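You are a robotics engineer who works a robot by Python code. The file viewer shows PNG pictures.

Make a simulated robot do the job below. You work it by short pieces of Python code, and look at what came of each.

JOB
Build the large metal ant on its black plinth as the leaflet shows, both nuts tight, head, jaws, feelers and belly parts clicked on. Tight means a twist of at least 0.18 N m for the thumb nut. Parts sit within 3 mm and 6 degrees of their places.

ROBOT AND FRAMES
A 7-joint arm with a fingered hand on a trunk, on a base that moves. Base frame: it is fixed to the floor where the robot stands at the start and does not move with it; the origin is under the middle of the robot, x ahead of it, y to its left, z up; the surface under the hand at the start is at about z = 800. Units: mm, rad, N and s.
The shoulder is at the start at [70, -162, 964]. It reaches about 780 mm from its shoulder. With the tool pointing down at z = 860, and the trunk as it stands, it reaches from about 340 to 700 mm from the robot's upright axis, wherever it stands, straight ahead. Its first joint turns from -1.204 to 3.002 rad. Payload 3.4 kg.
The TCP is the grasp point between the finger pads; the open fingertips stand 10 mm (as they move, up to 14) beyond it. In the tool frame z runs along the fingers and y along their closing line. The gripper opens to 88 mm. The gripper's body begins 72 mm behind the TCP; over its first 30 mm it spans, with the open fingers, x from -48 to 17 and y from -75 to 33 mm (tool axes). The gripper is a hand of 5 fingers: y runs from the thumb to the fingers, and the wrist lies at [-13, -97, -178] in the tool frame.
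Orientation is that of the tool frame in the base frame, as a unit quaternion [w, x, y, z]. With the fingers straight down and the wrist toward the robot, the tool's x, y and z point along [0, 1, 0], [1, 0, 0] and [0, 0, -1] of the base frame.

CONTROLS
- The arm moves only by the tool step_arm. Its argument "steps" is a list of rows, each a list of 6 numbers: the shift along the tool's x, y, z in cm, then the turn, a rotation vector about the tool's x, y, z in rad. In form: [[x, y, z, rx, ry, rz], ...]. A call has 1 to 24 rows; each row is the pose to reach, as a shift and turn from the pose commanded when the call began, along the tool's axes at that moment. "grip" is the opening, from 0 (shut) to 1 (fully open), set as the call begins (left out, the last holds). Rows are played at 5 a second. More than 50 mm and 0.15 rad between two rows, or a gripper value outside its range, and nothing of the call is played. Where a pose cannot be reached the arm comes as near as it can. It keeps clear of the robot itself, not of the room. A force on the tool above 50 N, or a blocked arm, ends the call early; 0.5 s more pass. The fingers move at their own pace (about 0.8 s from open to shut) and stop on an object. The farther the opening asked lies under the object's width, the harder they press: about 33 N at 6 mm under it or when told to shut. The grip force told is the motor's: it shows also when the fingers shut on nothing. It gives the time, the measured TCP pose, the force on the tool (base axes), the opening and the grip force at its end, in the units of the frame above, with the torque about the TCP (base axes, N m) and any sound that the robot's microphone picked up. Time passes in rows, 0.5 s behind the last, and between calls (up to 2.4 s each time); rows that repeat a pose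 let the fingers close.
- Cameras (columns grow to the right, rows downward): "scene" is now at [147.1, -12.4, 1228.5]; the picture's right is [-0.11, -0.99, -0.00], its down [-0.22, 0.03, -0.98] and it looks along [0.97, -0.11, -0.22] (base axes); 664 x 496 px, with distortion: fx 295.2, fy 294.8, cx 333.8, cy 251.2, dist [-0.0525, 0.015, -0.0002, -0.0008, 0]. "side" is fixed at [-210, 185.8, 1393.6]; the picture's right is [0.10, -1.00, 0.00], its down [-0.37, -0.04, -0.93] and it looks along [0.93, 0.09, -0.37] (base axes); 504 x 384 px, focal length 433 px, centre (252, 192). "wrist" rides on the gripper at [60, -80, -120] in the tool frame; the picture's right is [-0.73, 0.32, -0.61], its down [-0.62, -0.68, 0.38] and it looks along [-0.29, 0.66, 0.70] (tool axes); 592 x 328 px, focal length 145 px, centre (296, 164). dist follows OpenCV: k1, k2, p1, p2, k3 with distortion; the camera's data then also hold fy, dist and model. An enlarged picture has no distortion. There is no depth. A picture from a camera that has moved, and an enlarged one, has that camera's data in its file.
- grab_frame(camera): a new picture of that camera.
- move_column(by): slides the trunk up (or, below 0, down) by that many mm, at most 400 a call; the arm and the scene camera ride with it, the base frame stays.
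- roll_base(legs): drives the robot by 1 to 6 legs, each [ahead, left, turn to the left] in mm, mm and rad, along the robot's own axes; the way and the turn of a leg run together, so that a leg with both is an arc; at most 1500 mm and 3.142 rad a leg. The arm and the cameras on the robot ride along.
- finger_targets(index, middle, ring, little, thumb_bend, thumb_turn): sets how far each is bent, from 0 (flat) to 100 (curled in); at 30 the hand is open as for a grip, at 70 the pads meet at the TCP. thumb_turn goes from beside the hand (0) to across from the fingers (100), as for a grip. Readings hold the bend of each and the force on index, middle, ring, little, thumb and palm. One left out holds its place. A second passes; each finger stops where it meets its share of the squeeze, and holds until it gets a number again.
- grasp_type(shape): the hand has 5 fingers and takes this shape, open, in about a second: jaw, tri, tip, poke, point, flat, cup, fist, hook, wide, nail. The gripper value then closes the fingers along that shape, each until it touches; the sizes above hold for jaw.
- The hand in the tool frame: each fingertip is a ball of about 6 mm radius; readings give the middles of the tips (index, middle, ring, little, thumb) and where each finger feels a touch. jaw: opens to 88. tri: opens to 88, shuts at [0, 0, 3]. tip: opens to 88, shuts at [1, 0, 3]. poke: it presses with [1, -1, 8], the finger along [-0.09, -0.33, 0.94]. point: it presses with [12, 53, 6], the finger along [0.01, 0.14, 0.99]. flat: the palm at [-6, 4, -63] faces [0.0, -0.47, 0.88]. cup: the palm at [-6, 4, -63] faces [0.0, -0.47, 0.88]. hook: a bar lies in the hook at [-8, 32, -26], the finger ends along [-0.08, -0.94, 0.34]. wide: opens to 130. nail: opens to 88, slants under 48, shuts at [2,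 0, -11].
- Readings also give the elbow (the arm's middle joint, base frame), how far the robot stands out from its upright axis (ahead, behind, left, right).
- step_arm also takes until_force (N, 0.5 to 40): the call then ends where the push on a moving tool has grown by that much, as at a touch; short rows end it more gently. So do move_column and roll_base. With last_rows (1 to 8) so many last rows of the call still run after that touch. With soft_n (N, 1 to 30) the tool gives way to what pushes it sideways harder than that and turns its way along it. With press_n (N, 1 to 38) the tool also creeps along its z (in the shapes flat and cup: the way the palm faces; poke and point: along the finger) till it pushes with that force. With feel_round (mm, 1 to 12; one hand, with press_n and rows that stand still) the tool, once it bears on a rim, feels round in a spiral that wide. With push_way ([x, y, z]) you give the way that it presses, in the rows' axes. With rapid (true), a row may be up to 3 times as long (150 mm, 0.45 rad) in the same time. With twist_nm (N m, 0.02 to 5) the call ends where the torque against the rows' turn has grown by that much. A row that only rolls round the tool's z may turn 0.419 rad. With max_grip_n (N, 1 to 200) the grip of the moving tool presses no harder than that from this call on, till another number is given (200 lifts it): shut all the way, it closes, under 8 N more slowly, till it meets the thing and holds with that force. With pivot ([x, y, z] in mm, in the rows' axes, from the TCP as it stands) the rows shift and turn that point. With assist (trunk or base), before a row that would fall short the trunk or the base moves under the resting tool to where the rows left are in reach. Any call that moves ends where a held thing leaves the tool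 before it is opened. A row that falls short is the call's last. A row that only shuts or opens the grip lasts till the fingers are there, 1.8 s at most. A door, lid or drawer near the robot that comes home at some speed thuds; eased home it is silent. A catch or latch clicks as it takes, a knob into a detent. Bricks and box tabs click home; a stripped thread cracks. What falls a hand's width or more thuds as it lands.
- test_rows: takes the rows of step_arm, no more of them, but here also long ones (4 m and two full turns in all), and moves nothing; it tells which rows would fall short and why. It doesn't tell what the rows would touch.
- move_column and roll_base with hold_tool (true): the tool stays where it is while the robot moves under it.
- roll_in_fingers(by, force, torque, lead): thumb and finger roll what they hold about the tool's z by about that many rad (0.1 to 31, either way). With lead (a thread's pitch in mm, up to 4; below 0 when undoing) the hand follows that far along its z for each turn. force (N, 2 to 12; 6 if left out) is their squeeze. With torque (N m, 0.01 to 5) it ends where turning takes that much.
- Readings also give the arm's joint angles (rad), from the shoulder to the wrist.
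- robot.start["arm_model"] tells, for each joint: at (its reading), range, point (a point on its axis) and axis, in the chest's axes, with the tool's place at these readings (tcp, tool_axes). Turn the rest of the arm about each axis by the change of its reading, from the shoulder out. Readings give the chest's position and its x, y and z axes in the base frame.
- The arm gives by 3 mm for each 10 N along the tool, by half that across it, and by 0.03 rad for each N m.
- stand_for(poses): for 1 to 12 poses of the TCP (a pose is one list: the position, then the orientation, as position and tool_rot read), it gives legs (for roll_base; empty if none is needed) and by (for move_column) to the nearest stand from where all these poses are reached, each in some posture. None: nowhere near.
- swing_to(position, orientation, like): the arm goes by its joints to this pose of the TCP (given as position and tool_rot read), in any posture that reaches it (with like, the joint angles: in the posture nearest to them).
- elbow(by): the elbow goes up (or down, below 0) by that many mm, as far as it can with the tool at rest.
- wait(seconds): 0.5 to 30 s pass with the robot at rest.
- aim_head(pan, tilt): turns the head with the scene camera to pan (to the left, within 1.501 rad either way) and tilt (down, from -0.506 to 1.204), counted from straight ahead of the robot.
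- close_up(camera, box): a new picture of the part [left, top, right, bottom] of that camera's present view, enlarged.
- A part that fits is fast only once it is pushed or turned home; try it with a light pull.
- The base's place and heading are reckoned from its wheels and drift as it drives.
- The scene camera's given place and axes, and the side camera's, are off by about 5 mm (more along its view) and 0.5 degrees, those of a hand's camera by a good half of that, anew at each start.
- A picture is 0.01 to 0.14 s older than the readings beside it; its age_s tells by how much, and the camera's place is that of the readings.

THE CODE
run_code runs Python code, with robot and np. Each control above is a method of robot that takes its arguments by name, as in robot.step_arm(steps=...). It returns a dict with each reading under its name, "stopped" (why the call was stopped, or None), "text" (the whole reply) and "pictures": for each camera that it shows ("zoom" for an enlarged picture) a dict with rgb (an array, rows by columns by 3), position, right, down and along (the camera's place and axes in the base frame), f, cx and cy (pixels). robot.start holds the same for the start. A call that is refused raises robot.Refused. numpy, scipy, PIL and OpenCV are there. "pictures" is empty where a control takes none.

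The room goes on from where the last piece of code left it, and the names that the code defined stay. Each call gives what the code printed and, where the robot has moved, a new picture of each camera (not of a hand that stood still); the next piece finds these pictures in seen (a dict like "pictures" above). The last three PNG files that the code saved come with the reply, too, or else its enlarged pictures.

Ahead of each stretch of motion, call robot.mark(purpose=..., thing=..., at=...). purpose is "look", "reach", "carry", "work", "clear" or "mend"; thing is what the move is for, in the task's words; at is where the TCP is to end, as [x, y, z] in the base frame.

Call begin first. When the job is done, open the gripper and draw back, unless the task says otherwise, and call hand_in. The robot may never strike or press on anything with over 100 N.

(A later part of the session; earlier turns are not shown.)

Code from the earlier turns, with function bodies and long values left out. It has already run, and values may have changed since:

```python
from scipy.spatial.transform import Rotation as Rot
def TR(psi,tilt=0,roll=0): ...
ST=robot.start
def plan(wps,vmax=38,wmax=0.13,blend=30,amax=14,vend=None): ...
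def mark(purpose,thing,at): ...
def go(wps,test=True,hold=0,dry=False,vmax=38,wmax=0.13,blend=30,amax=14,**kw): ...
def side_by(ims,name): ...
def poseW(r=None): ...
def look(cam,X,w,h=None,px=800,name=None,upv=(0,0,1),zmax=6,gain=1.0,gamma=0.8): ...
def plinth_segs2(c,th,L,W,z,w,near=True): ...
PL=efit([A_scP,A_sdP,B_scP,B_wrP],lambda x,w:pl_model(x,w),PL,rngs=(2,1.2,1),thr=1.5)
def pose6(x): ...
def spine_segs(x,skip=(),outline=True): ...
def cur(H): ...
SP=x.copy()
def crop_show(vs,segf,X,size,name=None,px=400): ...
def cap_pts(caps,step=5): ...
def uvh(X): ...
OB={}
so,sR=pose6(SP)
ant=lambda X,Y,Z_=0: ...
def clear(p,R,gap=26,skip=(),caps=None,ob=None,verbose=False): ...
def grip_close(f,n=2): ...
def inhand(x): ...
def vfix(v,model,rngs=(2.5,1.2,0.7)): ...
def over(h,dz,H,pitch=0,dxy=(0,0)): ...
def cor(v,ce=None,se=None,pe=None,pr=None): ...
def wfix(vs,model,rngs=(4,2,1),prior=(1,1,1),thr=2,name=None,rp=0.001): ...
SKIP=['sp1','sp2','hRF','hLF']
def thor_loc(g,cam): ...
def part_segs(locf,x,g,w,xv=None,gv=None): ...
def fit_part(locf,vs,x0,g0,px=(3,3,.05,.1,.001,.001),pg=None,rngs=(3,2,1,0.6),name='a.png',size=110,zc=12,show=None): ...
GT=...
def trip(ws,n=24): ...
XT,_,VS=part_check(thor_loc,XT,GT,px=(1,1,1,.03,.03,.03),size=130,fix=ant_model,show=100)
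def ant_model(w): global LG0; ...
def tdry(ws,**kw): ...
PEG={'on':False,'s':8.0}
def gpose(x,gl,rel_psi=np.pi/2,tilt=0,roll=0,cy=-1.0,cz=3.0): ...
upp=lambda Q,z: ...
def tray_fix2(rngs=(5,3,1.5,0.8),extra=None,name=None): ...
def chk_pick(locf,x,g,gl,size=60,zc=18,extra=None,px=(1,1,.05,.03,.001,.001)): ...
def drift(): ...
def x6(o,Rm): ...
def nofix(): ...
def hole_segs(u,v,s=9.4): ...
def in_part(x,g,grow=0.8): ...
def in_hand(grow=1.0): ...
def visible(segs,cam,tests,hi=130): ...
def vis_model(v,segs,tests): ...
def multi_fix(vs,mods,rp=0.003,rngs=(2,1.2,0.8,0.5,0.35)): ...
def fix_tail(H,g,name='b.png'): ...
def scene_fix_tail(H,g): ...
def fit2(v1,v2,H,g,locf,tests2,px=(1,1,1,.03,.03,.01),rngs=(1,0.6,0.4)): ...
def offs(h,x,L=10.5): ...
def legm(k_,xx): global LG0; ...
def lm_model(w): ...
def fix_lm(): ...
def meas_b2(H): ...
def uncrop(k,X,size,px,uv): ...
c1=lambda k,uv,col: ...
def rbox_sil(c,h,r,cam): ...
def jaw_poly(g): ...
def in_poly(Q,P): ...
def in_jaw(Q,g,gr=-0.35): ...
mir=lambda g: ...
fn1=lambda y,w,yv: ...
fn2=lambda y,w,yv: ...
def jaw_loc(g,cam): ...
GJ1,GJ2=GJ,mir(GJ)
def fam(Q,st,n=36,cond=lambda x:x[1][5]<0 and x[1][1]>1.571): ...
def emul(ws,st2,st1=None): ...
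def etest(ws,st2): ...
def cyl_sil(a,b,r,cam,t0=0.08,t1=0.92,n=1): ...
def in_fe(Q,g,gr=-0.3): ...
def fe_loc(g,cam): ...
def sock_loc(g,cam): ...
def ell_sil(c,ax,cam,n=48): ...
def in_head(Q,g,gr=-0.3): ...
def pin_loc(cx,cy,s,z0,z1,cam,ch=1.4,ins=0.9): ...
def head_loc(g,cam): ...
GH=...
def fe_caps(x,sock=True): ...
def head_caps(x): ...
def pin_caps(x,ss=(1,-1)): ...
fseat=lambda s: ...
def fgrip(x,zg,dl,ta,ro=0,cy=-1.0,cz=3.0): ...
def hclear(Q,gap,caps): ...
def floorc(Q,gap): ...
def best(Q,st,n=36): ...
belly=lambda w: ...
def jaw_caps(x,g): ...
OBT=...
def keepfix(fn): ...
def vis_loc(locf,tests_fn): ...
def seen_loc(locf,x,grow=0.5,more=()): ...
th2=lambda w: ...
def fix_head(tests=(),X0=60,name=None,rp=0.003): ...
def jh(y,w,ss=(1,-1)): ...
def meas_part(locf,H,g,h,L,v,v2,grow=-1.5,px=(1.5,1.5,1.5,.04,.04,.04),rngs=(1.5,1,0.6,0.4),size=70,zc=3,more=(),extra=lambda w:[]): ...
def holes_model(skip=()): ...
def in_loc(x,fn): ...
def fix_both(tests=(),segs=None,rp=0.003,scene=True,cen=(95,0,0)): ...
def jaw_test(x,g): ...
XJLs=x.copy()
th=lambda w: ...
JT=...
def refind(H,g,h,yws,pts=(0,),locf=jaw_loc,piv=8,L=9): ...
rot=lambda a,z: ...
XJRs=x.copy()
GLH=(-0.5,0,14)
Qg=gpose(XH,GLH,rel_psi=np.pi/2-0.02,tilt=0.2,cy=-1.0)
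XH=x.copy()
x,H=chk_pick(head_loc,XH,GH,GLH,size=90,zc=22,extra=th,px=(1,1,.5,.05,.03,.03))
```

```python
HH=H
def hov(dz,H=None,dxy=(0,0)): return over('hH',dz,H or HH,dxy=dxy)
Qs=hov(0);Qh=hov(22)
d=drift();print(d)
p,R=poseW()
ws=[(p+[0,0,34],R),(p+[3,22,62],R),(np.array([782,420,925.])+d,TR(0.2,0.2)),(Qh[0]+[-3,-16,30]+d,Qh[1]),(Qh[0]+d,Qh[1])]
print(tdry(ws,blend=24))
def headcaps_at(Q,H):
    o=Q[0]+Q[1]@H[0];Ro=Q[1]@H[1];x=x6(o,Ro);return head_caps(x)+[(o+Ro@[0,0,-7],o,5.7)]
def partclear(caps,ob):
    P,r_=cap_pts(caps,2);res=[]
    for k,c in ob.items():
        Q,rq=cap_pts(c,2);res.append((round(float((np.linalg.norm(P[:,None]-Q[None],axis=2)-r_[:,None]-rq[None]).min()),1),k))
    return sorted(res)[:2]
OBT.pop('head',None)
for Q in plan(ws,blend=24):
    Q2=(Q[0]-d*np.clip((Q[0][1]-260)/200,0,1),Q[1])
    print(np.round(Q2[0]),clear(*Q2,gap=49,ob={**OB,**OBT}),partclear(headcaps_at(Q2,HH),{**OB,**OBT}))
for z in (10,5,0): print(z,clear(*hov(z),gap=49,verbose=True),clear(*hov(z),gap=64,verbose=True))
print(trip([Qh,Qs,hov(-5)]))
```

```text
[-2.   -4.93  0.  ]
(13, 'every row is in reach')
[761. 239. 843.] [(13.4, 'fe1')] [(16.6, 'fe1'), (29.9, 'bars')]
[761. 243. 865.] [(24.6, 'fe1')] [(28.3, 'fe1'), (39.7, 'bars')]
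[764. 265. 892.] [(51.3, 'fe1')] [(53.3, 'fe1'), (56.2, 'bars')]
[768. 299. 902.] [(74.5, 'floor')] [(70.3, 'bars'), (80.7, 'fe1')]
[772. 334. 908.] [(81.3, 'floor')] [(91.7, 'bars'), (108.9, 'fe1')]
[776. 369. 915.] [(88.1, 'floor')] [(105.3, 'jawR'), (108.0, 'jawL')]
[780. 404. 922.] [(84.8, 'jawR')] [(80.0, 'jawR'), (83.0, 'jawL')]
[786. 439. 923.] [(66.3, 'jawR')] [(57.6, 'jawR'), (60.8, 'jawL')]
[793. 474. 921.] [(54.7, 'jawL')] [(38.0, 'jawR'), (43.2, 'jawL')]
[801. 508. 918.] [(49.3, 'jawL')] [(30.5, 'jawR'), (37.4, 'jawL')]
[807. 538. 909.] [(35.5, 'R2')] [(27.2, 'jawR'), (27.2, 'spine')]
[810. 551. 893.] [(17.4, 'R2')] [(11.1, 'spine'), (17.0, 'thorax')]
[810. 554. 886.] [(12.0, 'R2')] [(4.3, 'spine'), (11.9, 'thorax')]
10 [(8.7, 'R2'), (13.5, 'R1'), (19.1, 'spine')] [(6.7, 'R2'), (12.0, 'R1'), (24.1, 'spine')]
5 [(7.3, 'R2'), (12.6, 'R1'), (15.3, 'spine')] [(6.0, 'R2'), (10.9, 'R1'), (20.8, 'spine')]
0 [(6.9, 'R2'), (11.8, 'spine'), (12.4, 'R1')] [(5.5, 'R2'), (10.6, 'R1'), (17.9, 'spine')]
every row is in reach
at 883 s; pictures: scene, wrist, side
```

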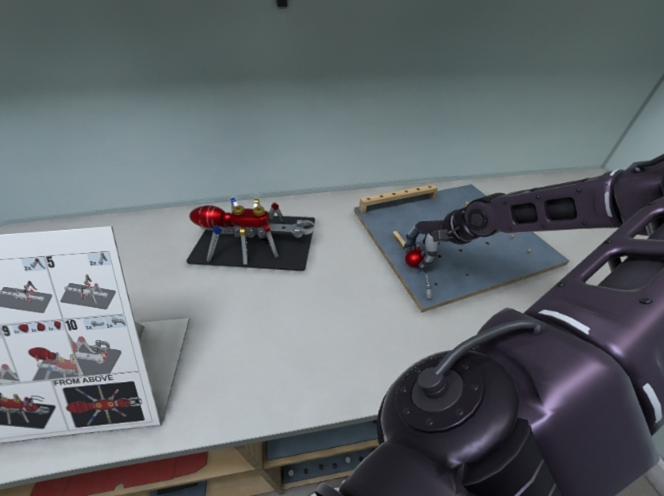

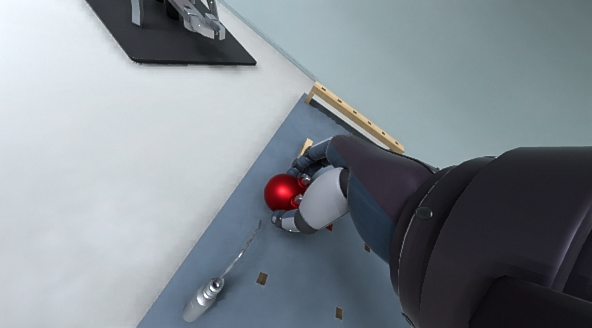

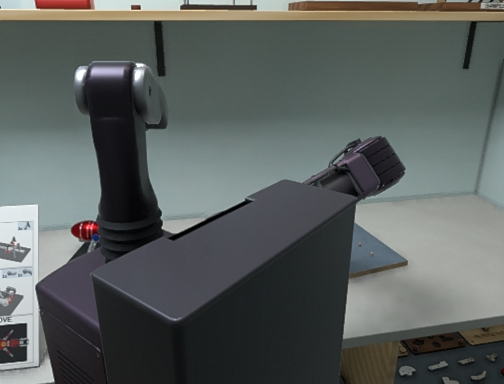

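```python
mark('carry','head',Qs[0])
r=go(ws,blend=24,amax=11,vmax=36)
print(ST['fingertips'])
PEG['on']=True
v=look('wrist',ant(76,0,30),130,130,px=900,gamma=0.7)
v2=look('scene',ant(85,0,25),150,120,px=1100,gamma=0.7)
side_by([v['rgb'],v2['rgb']],'a.png')
```

```text
stopped: no | time_s=887.2 force=[0.5, 0.2, -0.3] gripper_width=35.8 finger forces=[3.3, 3.6, 0.0, 0.0, 6.6, 0.0] joint angles=[-0.84, 2.19, 0.36, 1.6, 1.22, -0.81, 1.83] elbow [ 684.   96. 1185.]
   > touch: [[7.1, 19.8, 3.6], [-7.6, 19.1, 1.5], -, -, [0.3, -22.2, 4.5]]
   at [811.77 553.79 885.29] off [ 3.47  4.34 -0.58] deg [-0.08 -0.03 -0.18]
[[6.8, 22.5, 2.6], [-6.3, 22.7, 3.6], [-21.3, -3.7, -54.8], [-31.3, -5.0, -59.1], [-0.2, -25.2, 2.2]]
at 887 s; pictures: scene, wrist, side, a.png
```

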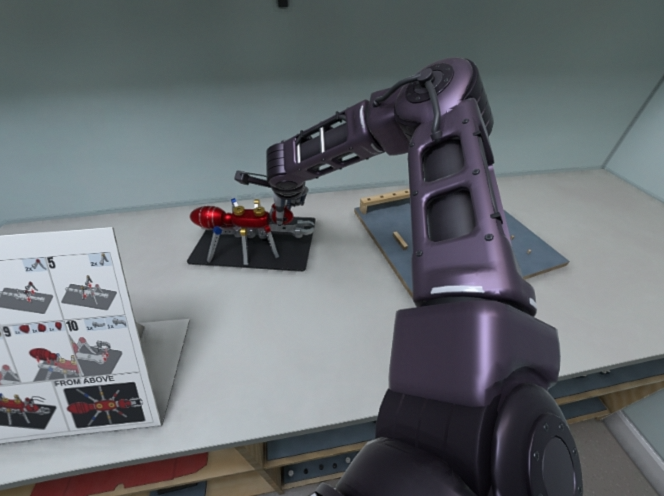

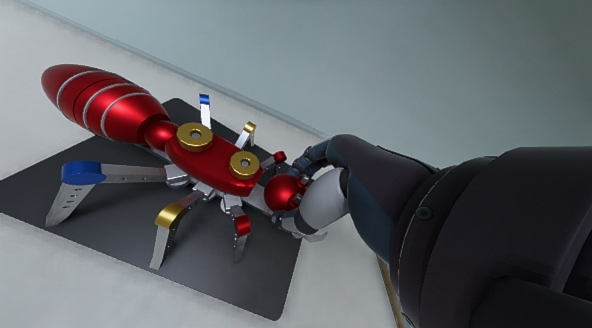

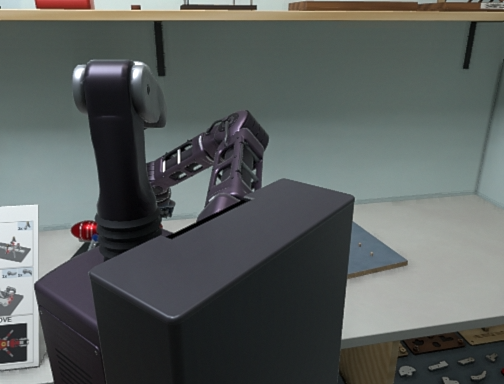

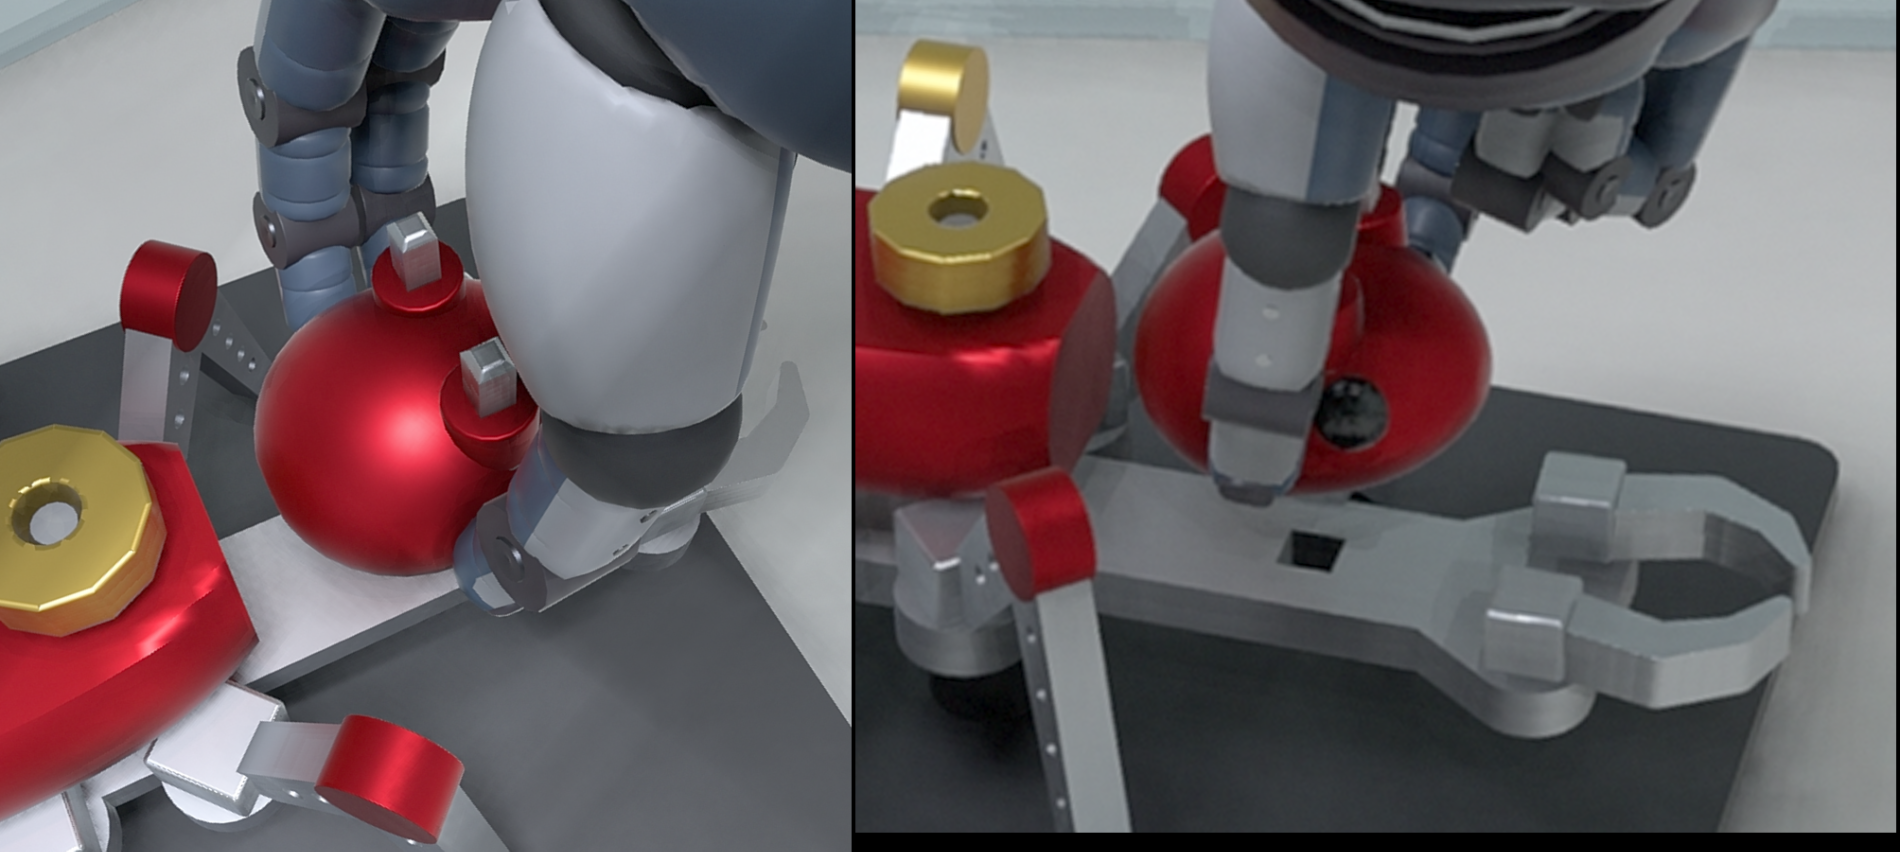

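```python
def jaw_model(w):
    return part_segs(jaw_loc,XJLs,GJ1,w)+part_segs(jaw_loc,XJRs,GJ2,w)
def head_test(x,gr=0.8): return in_loc(x,lambda Q:in_head(Q,GH,gr))
def fix_ant(xh,rp=0.003,extra_tests=(),cen=(50,0,15),show=None):
    nofix();v=look('wrist',ant(*cen),190,170,px=1300,gamma=0.7);tests=[in_hand(1.0),head_test(xh,2.0)]+list(extra_tests)
    segs=ant_model(cor(v))+holes_model()
    md=vis_model(v,segs,tests);wfix([v],md,rngs=(4,3,2,1.2,0.8,0.5,0.35),prior=(1.5,1.5,.7),rp=rp)
    v2=look('scene',ant(80,0,18),180,150,px=1400,gamma=0.7);segs2=ant_model(cor(v2))+holes_model()+jaw_model(cor(v2))
    md2=vis_model(v2,segs2,tests);print('scene fix',vfix(v2,md2,rngs=(2.5,1.2,0.7,0.4)))
    mdd=(lambda w:md(w) if w['rgb'].shape==v['rgb'].shape else md2(w))
    if show: crop_show([v,v2],mdd,ant(60,0,15),150,show,px=940)
    return v,v2,mdd
print(XJLs,XJRs,JT)
v,v2,md=fix_ant(cur(HH),show='b.png')
x,H=meas_part(head_loc,HH,GH,'hH',11,v,v2,extra=md,size=90,zc=12,rngs=(2,1.2,0.7,0.4))
```

```text
[824.9  518.07 846.99  -1.45  -0.01   0.02] [797.15 516.7  846.77  -1.52  -0.    -0.  ] [<function in_loc.<locals>.<lambda> at 0x7fa058ecc2c0>]
efit n 724 median 0.15 inliers 1.00 | hand pose fix [ 1.09  0.42 -3.07] [-0.06  0.05 -0.5 ] (was [ 0.28 -0.41 -0.61] )
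scene fix [ 0.37 -0.22]
efit n 112 median 0.12 inliers 0.97 | pose [811.48 554.07 865.52] [-87.44  -2.94  -0.25] shape 
off seat [ 0.55  2.34 18.4 ] peg tip [1.11 2.29 7.41] deg about x,y,z [-0.3 -2.9 -0.3]
at 887 s; pictures: b.png, a.png
```

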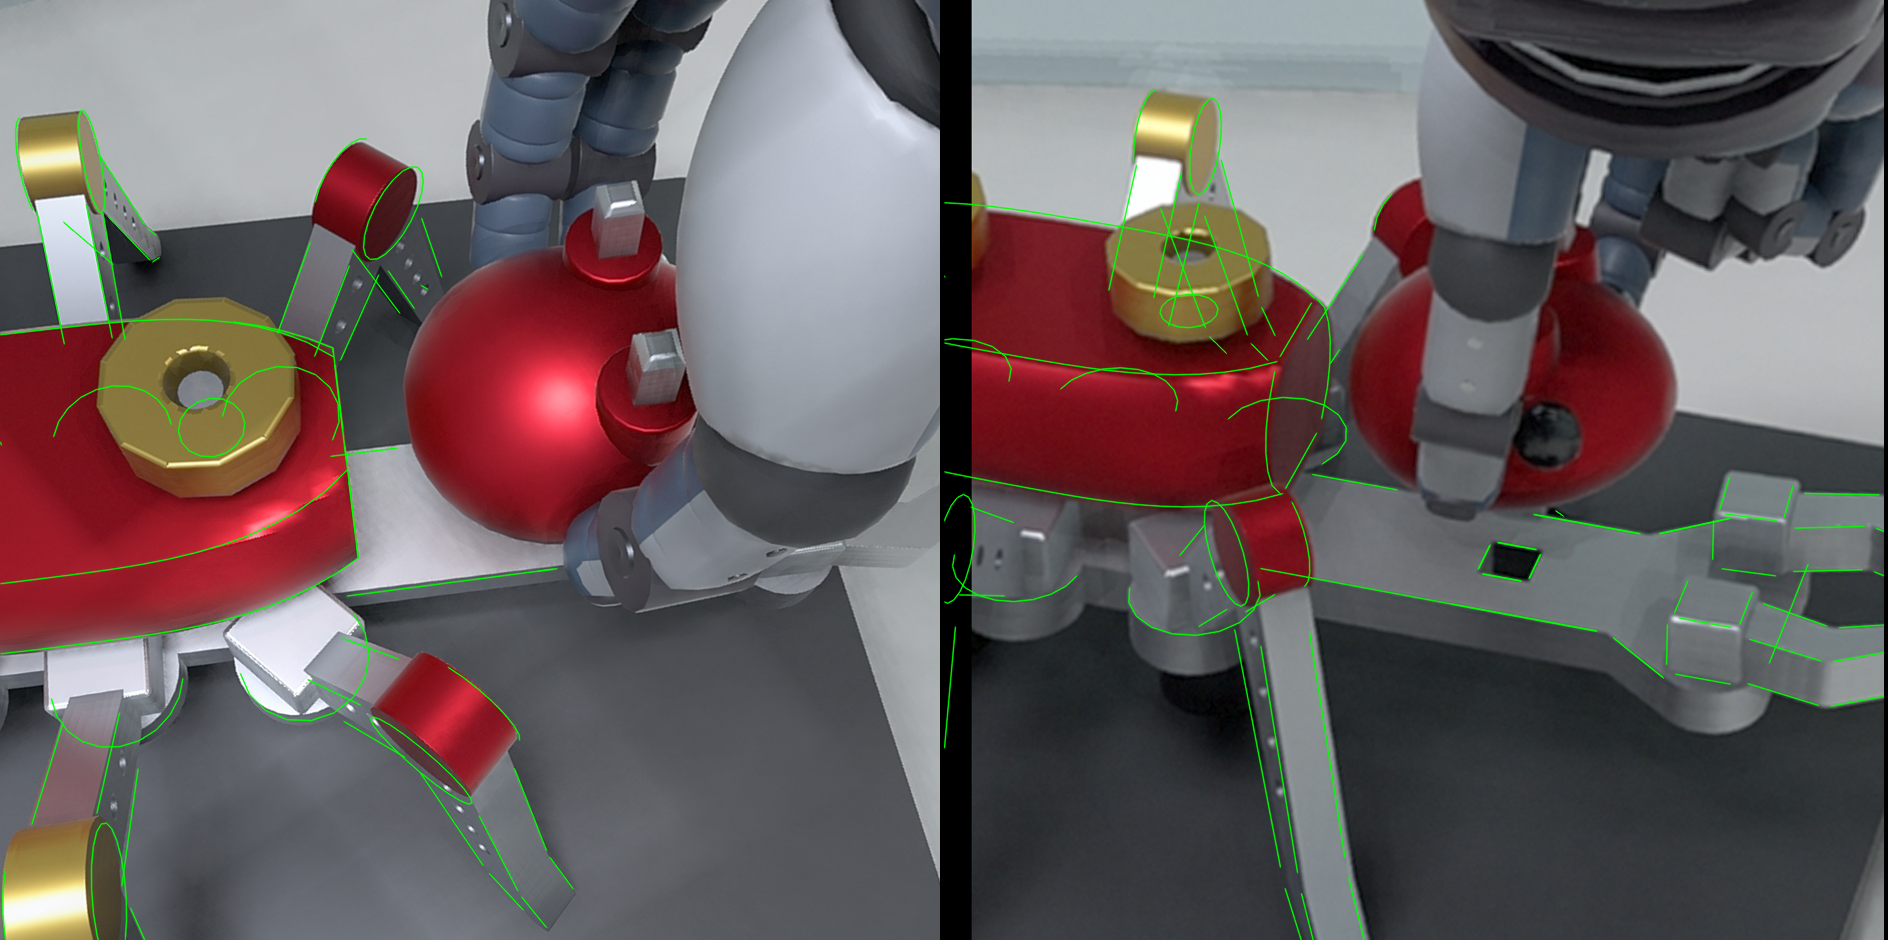

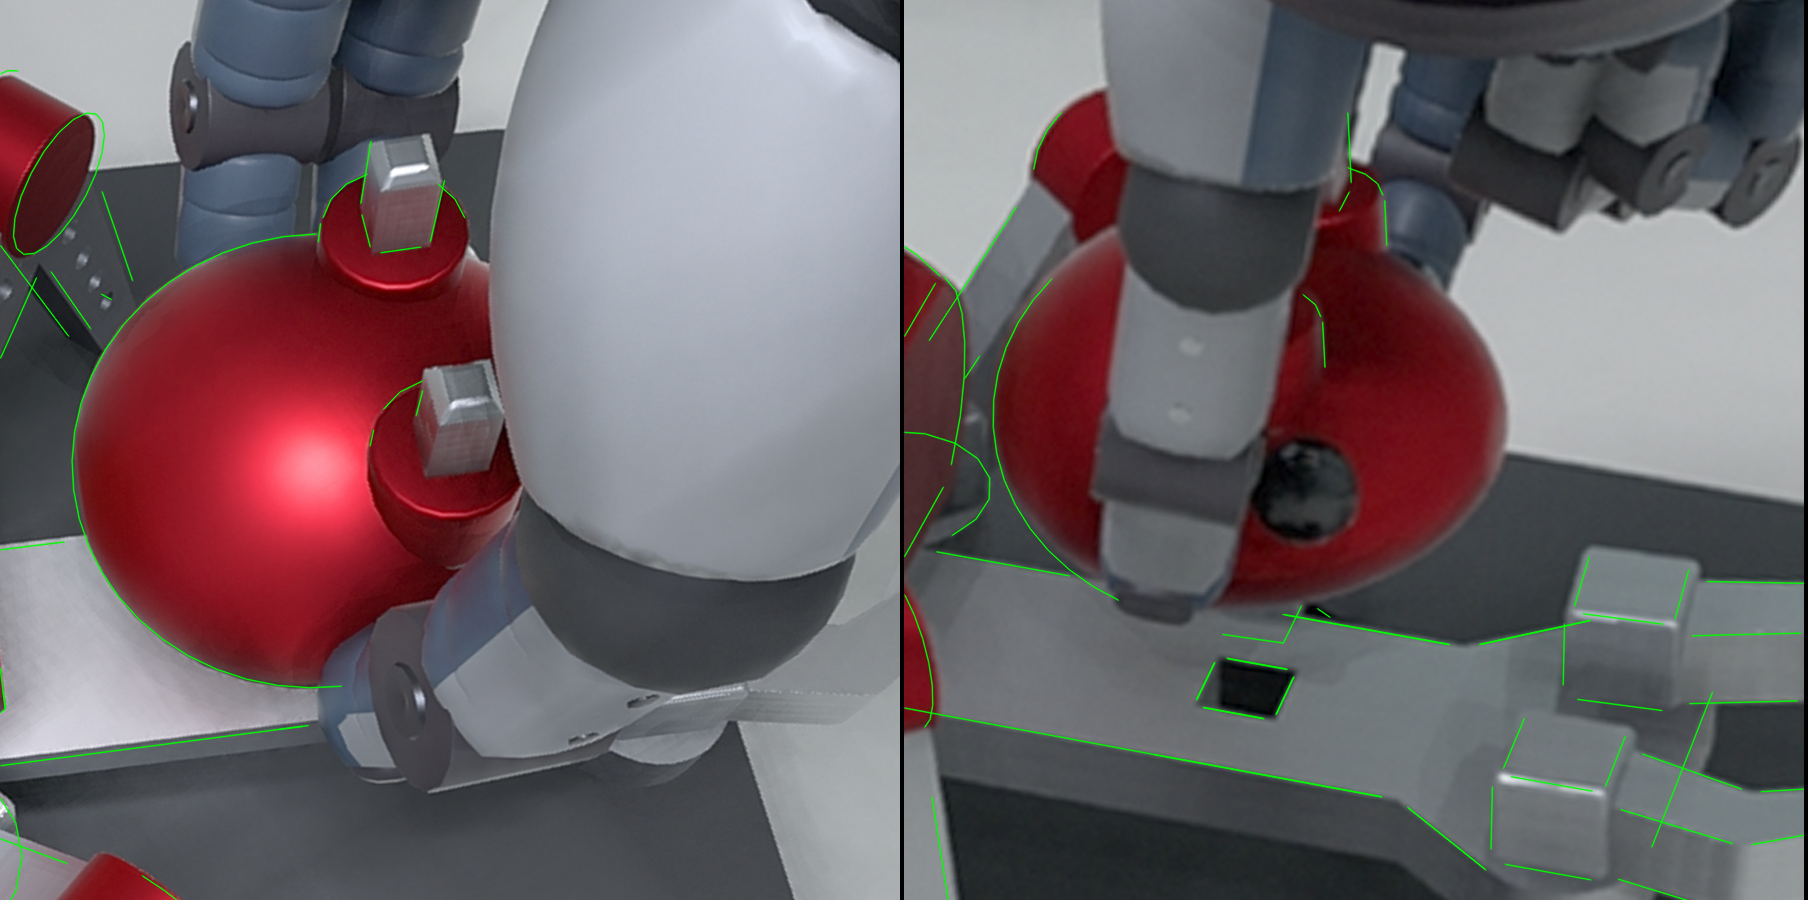

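```python
vs=[look('scene',ant(76,0,6),45,36,px=900,gamma=0.7) for i in range(6)]
im=np.mean([u['rgb'].astype(float) for u in vs],0);g=im.mean(2);lo,hi=np.percentile(g[g>70],[20,99.5]);print(lo,hi)
im2=np.clip((im-lo+8)/(hi-lo+16)*255,0,255).astype(np.uint8)
side_by([im.astype(np.uint8),im2],'a.png')
v3=look('scene',pose6(XH)[0],80,60,px=900,gamma=0.7)
crop_show([v3],lambda w:hole_segs(50.15,115.15,9.3)+th(w),pose6(XH)[0],60,'b.png',px=700)
```

```text
96.83333333333333 123.66666666666667
at 887 s; pictures: a.png, b.png
```

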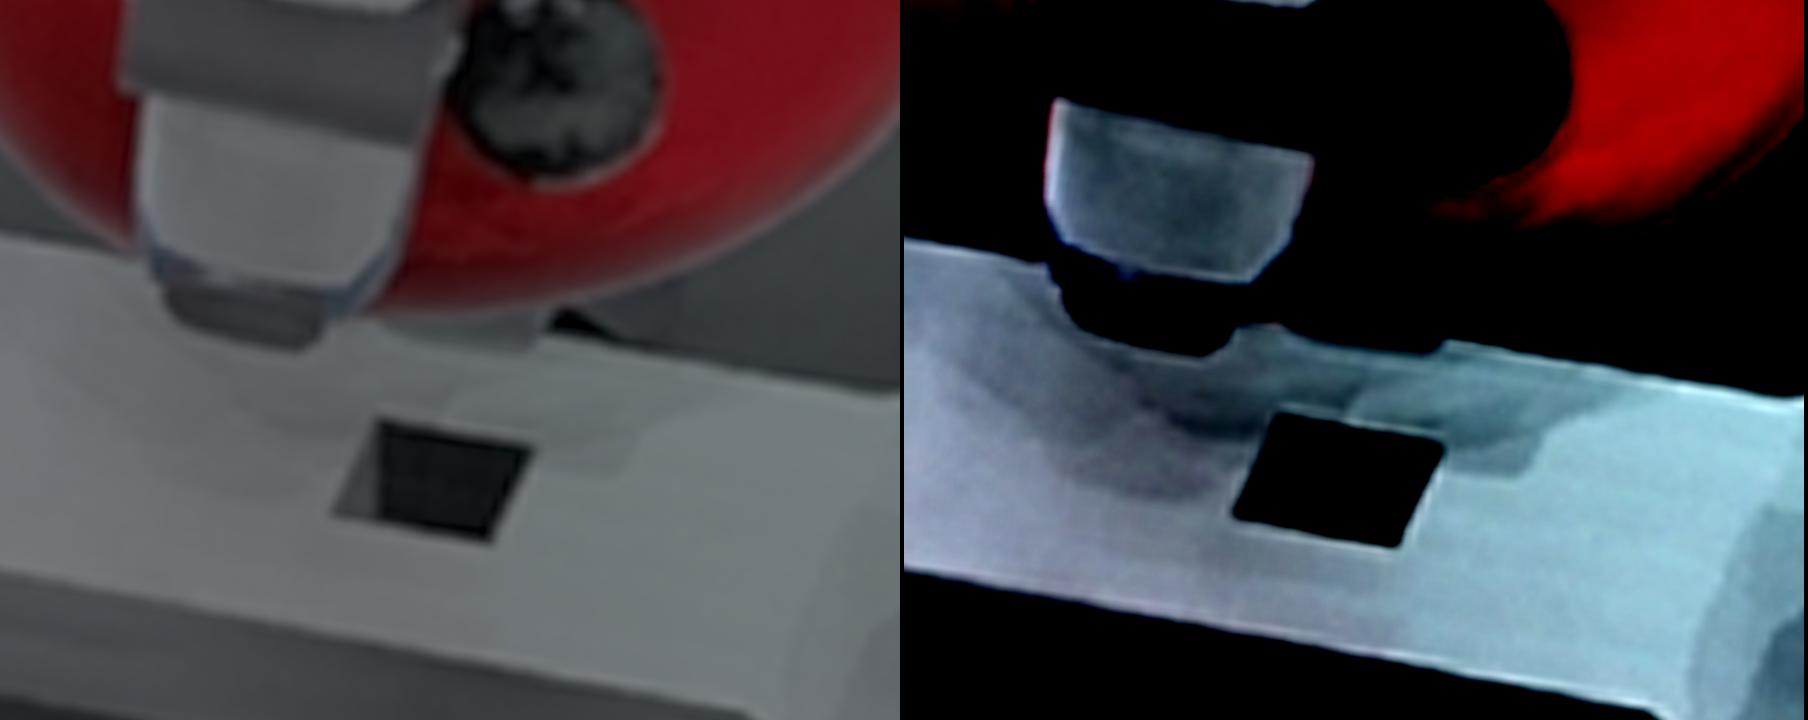

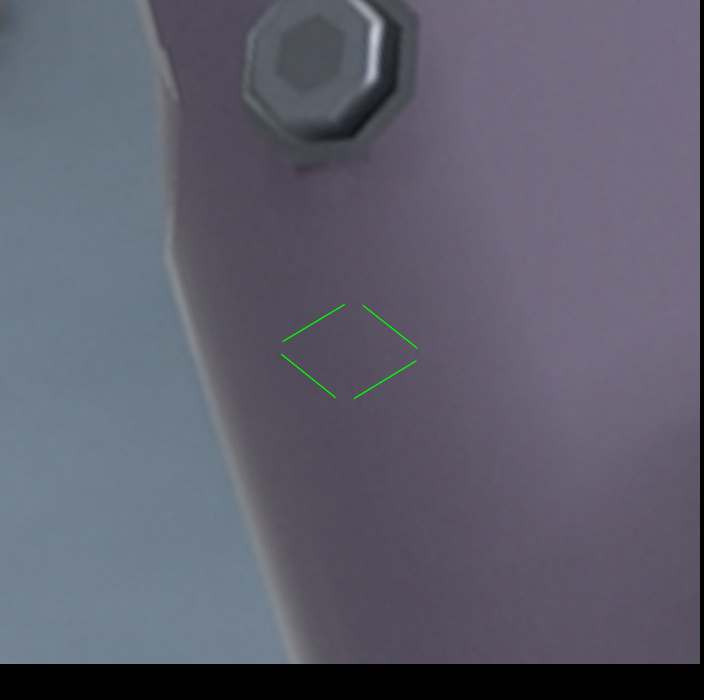

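```python
def thor_test(gr=0.0):
    o,R_=pose6(XT)
    return lambda Q:(lambda L:(np.abs(L[:,0])<48)&((L[:,1]/19)**2<1-(L[:,0]/62)**2)&(L[:,2]>1)&(L[:,2]<23))((Q-o)@R_)
print(XT,GT,uvh(XT[:3]),sR.T@(XT[:3]-so))
def fix_ant(xh,rp=0.0015,extra_tests=(),cen=(50,0,0),show=None,pr=(1.5,1.5,.7),plinth=True):
    nofix();v=look('wrist',ant(*cen),260,220,px=1500,gamma=0.7);tests=[in_hand(1.0),head_test(xh,2.0)]+list(extra_tests)
    segs=spine_segs(SP,skip=SKIP)+part_segs(thor_loc,XT,GT,cor(v))+holes_model()
    if plinth: segs+=plinth_segs2(PL[:2],PL[2],PL[3],PL[4],PL[5],cor(v),False)
    md=vis_model(v,segs,tests);wfix([v],md,rngs=(3,2,1.2,0.8,0.5,0.35),prior=pr,rp=rp)
    v2=look('scene',ant(80,0,18),180,150,px=1400,gamma=0.7);segs2=holes_model()+jaw_model(cor(v2))+part_segs(thor_loc,XT,GT,cor(v2))
    md2=vis_model(v2,segs2,tests);print('scene fix',vfix(v2,md2,rngs=(2.5,1.2,0.7,0.4)))
    mdd=(lambda w:md(w) if w['rgb'].shape==v['rgb'].shape else md2(w))
    if show: crop_show([v],mdd,ant(*cen),240,show,px=1400)
    return v,v2,mdd
v,v2,md=fix_ant(cur(HH),show='b.png')
x,H=meas_part(head_loc,HH,GH,'hH',11,v,v2,extra=md,size=90,zc=12,rngs=(2,1.2,0.7,0.4))
```

```text
[806.19 631.55 859.35   1.62   0.    -0.  ] [41.92 25.9  12.91 23.15 15.79  3.27  4.58 24.04] [-280.94  332.47   43.44] [-1.3   0.86 12.23]
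efit n 501 median 0.09 inliers 1.00 | hand pose fix [ 0.83  0.52 -1.86] [-0.12  0.36 -0.25] (was [ 0.28 -0.41 -0.61] )
scene fix [ 0.41 -0.42]
efit n 100 median 0.12 inliers 1.00 | pose [811.14 554.14 866.85] [-87.14  -3.07  -0.34] shape 
off seat [ 0.46  2.01 19.72] peg tip [1.05 1.94 8.74] deg about x,y,z [-0.3 -3.1  0. ]
at 887 s; pictures: b.png, a.png
```

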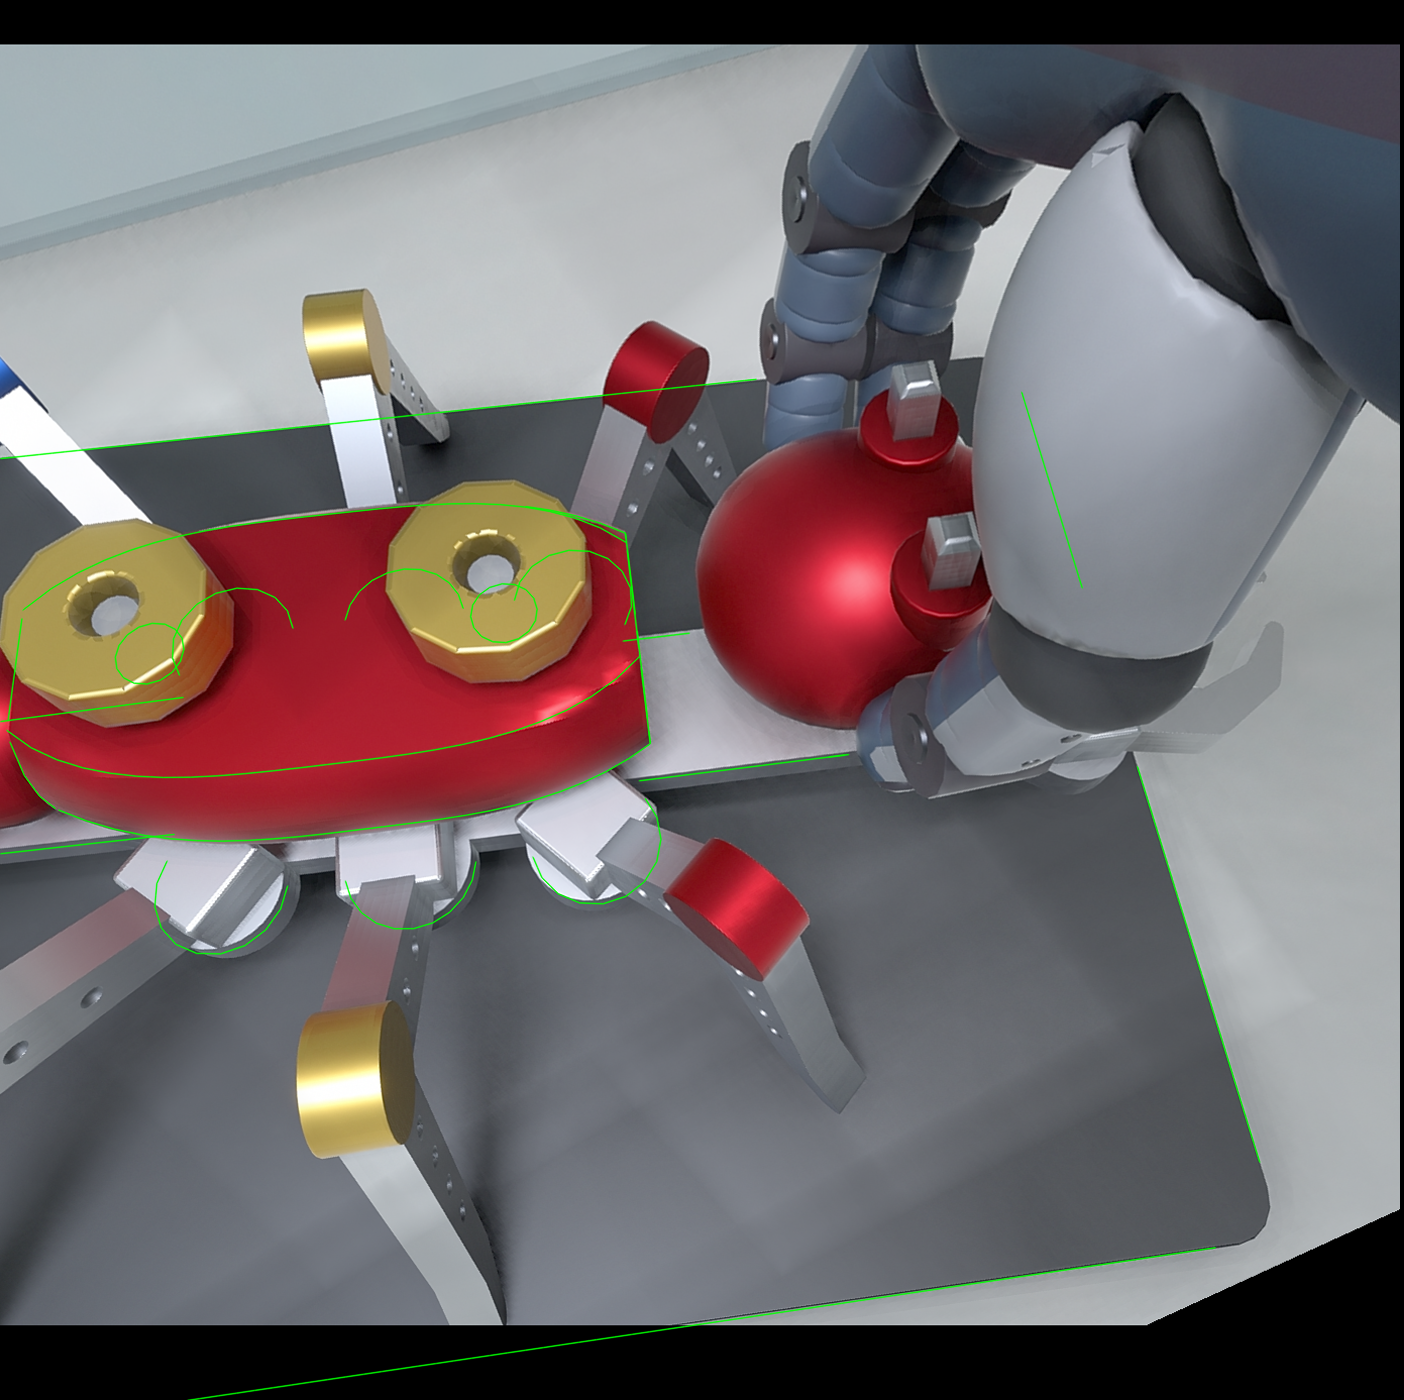

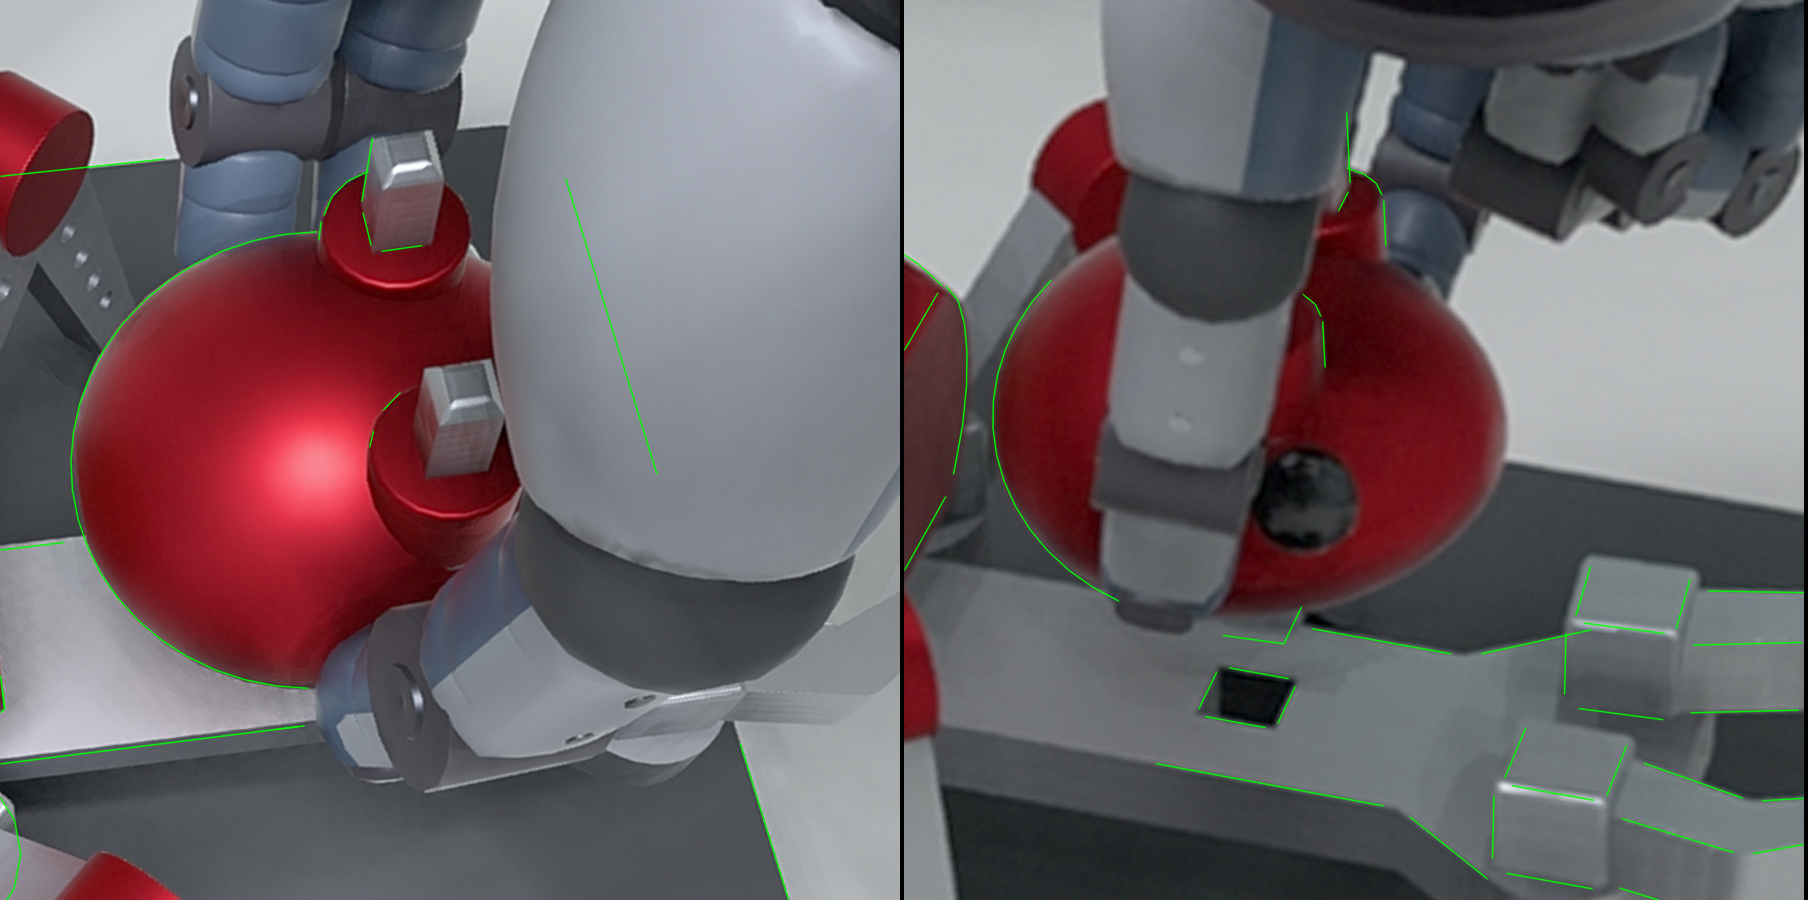

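```python
def Hs(H): return (np.round(H[0],2).tolist(),np.round(np.degrees(Rot.from_matrix(HH[1].T@H[1]).as_rotvec()),2).tolist())
print(Hs(HH),Hs(H))
vw=look('wrist',cur(HH)[:3]+[0,0,22],80,80,px=1200,gamma=0.7)
for x0 in (cur(HH),cur(H)):
    loc=seen_loc(head_loc,x0,-4.0)
    x1,_=fit_part(loc,[vw],x0,GH,px=(1.5,1.5,1.5,.06,.06,.06),rngs=(2,1.2,0.7,0.4),name=None);offs('hH',x1,11);print(Hs(inhand(x1)))
crop_show([vw],lambda w:part_segs(loc,x1,GH,w),x1[:3]+[0,0,22],70,'a.png',px=1200)
```

```text
([-3.23, -1.01, 16.45], [0.0, 0.0, 0.0]) ([-3.96, -0.89, 16.76], [0.02, -2.87, 0.45])
efit n 162 median 0.05 inliers 1.00 | pose [810.89 553.94 867.66] [-87.81  -4.07   0.44] shape 
off seat [ 0.64  1.74 20.53] peg tip [1.43 1.82 9.56] deg about x,y,z [ 0.4 -4.1 -0.6]
([-3.99, -1.17, 15.93], [0.77, -3.88, -0.2])
efit n 172 median 0.05 inliers 1.00 | pose [810.9  553.94 867.64] [-87.79  -4.07   0.44] shape 
off seat [ 0.64  1.75 20.51] peg tip [1.42 1.83 9.54] deg about x,y,z [ 0.4 -4.1 -0.6]
([-4.0, -1.15, 15.95], [0.77, -3.87, -0.18])
at 887 s; pictures: a.png
```

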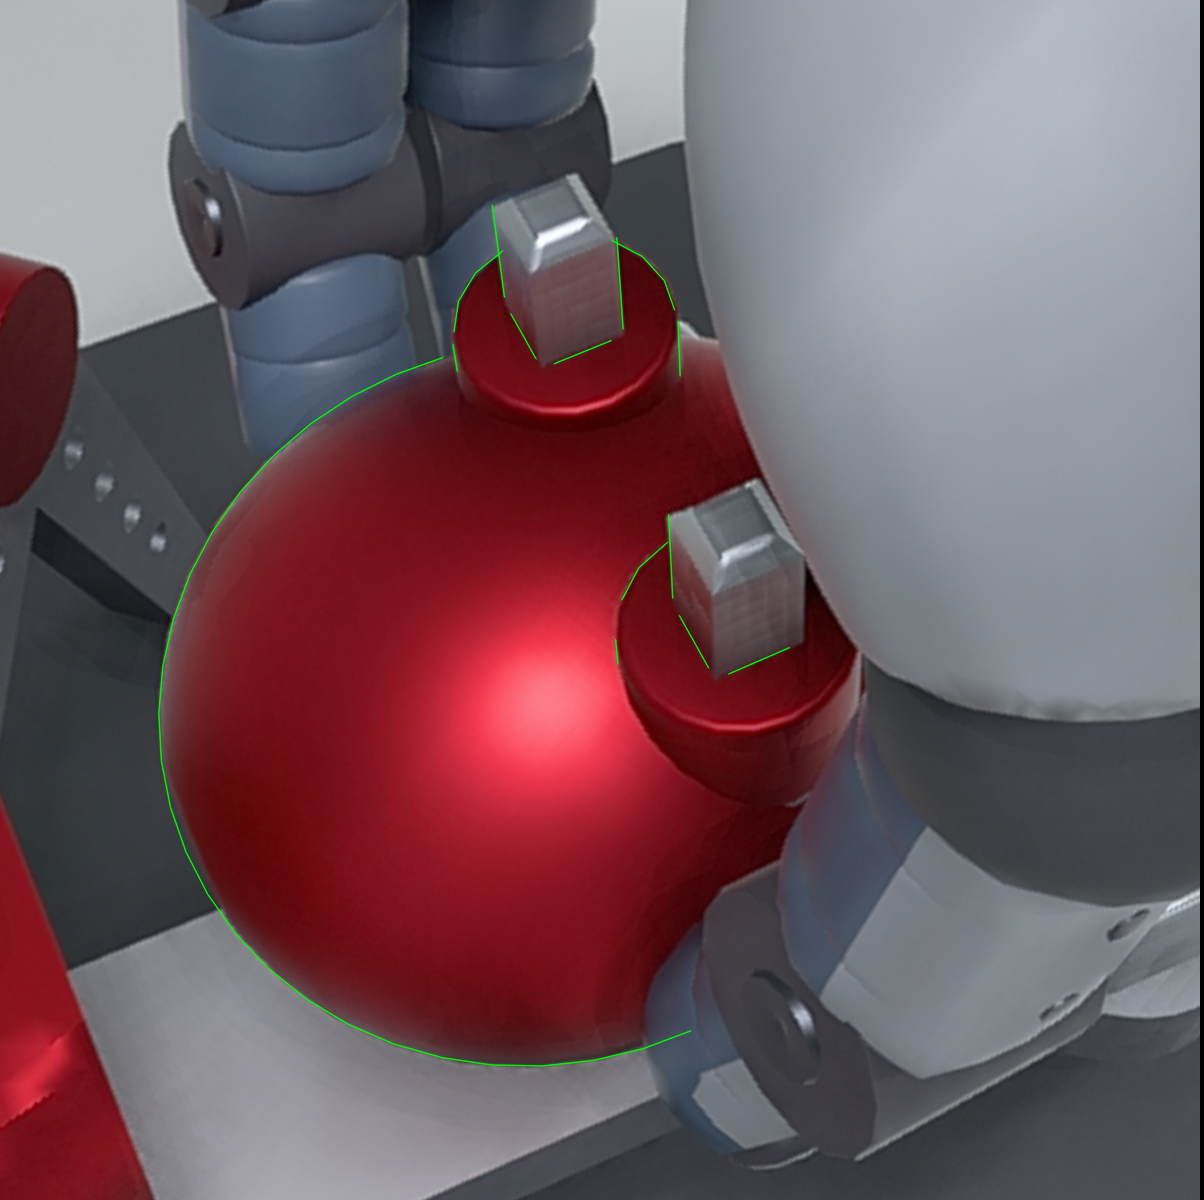

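```python
def avg_look(cam,X,w,h,px,n=5,gamma=0.7):
    vs=[look(cam,X,w,h,px=px,gamma=gamma) for i in range(n)];u=vs[0];u['rgb']=np.mean([a['rgb'].astype(float) for a in vs],0).astype(np.uint8);return u
u=avg_look('scene',ant(85,0,12),100,80,1500)
segs2=holes_model()+jaw_model(cor(u));md2=vis_model(u,segs2,[in_hand(1.0),head_test(x1,1.0)]);print(vfix(u,md2,rngs=(2,1,0.6,0.4)))
uu=dict(u);uu['rgb']=np.clip((u['rgb'].astype(float)-50)*3,0,255).astype(np.uint8)
a=crop_show([uu],lambda w:[],ant(76,0,8),36,px=900);b=crop_show([uu],lambda w:part_segs(head_loc,x1,GH,w)+md2(w),ant(76,0,8),36,px=900)
side_by([a,b],'a.png')
```

```text
[ 0.27 -0.21]
at 887 s; pictures: a.png
```

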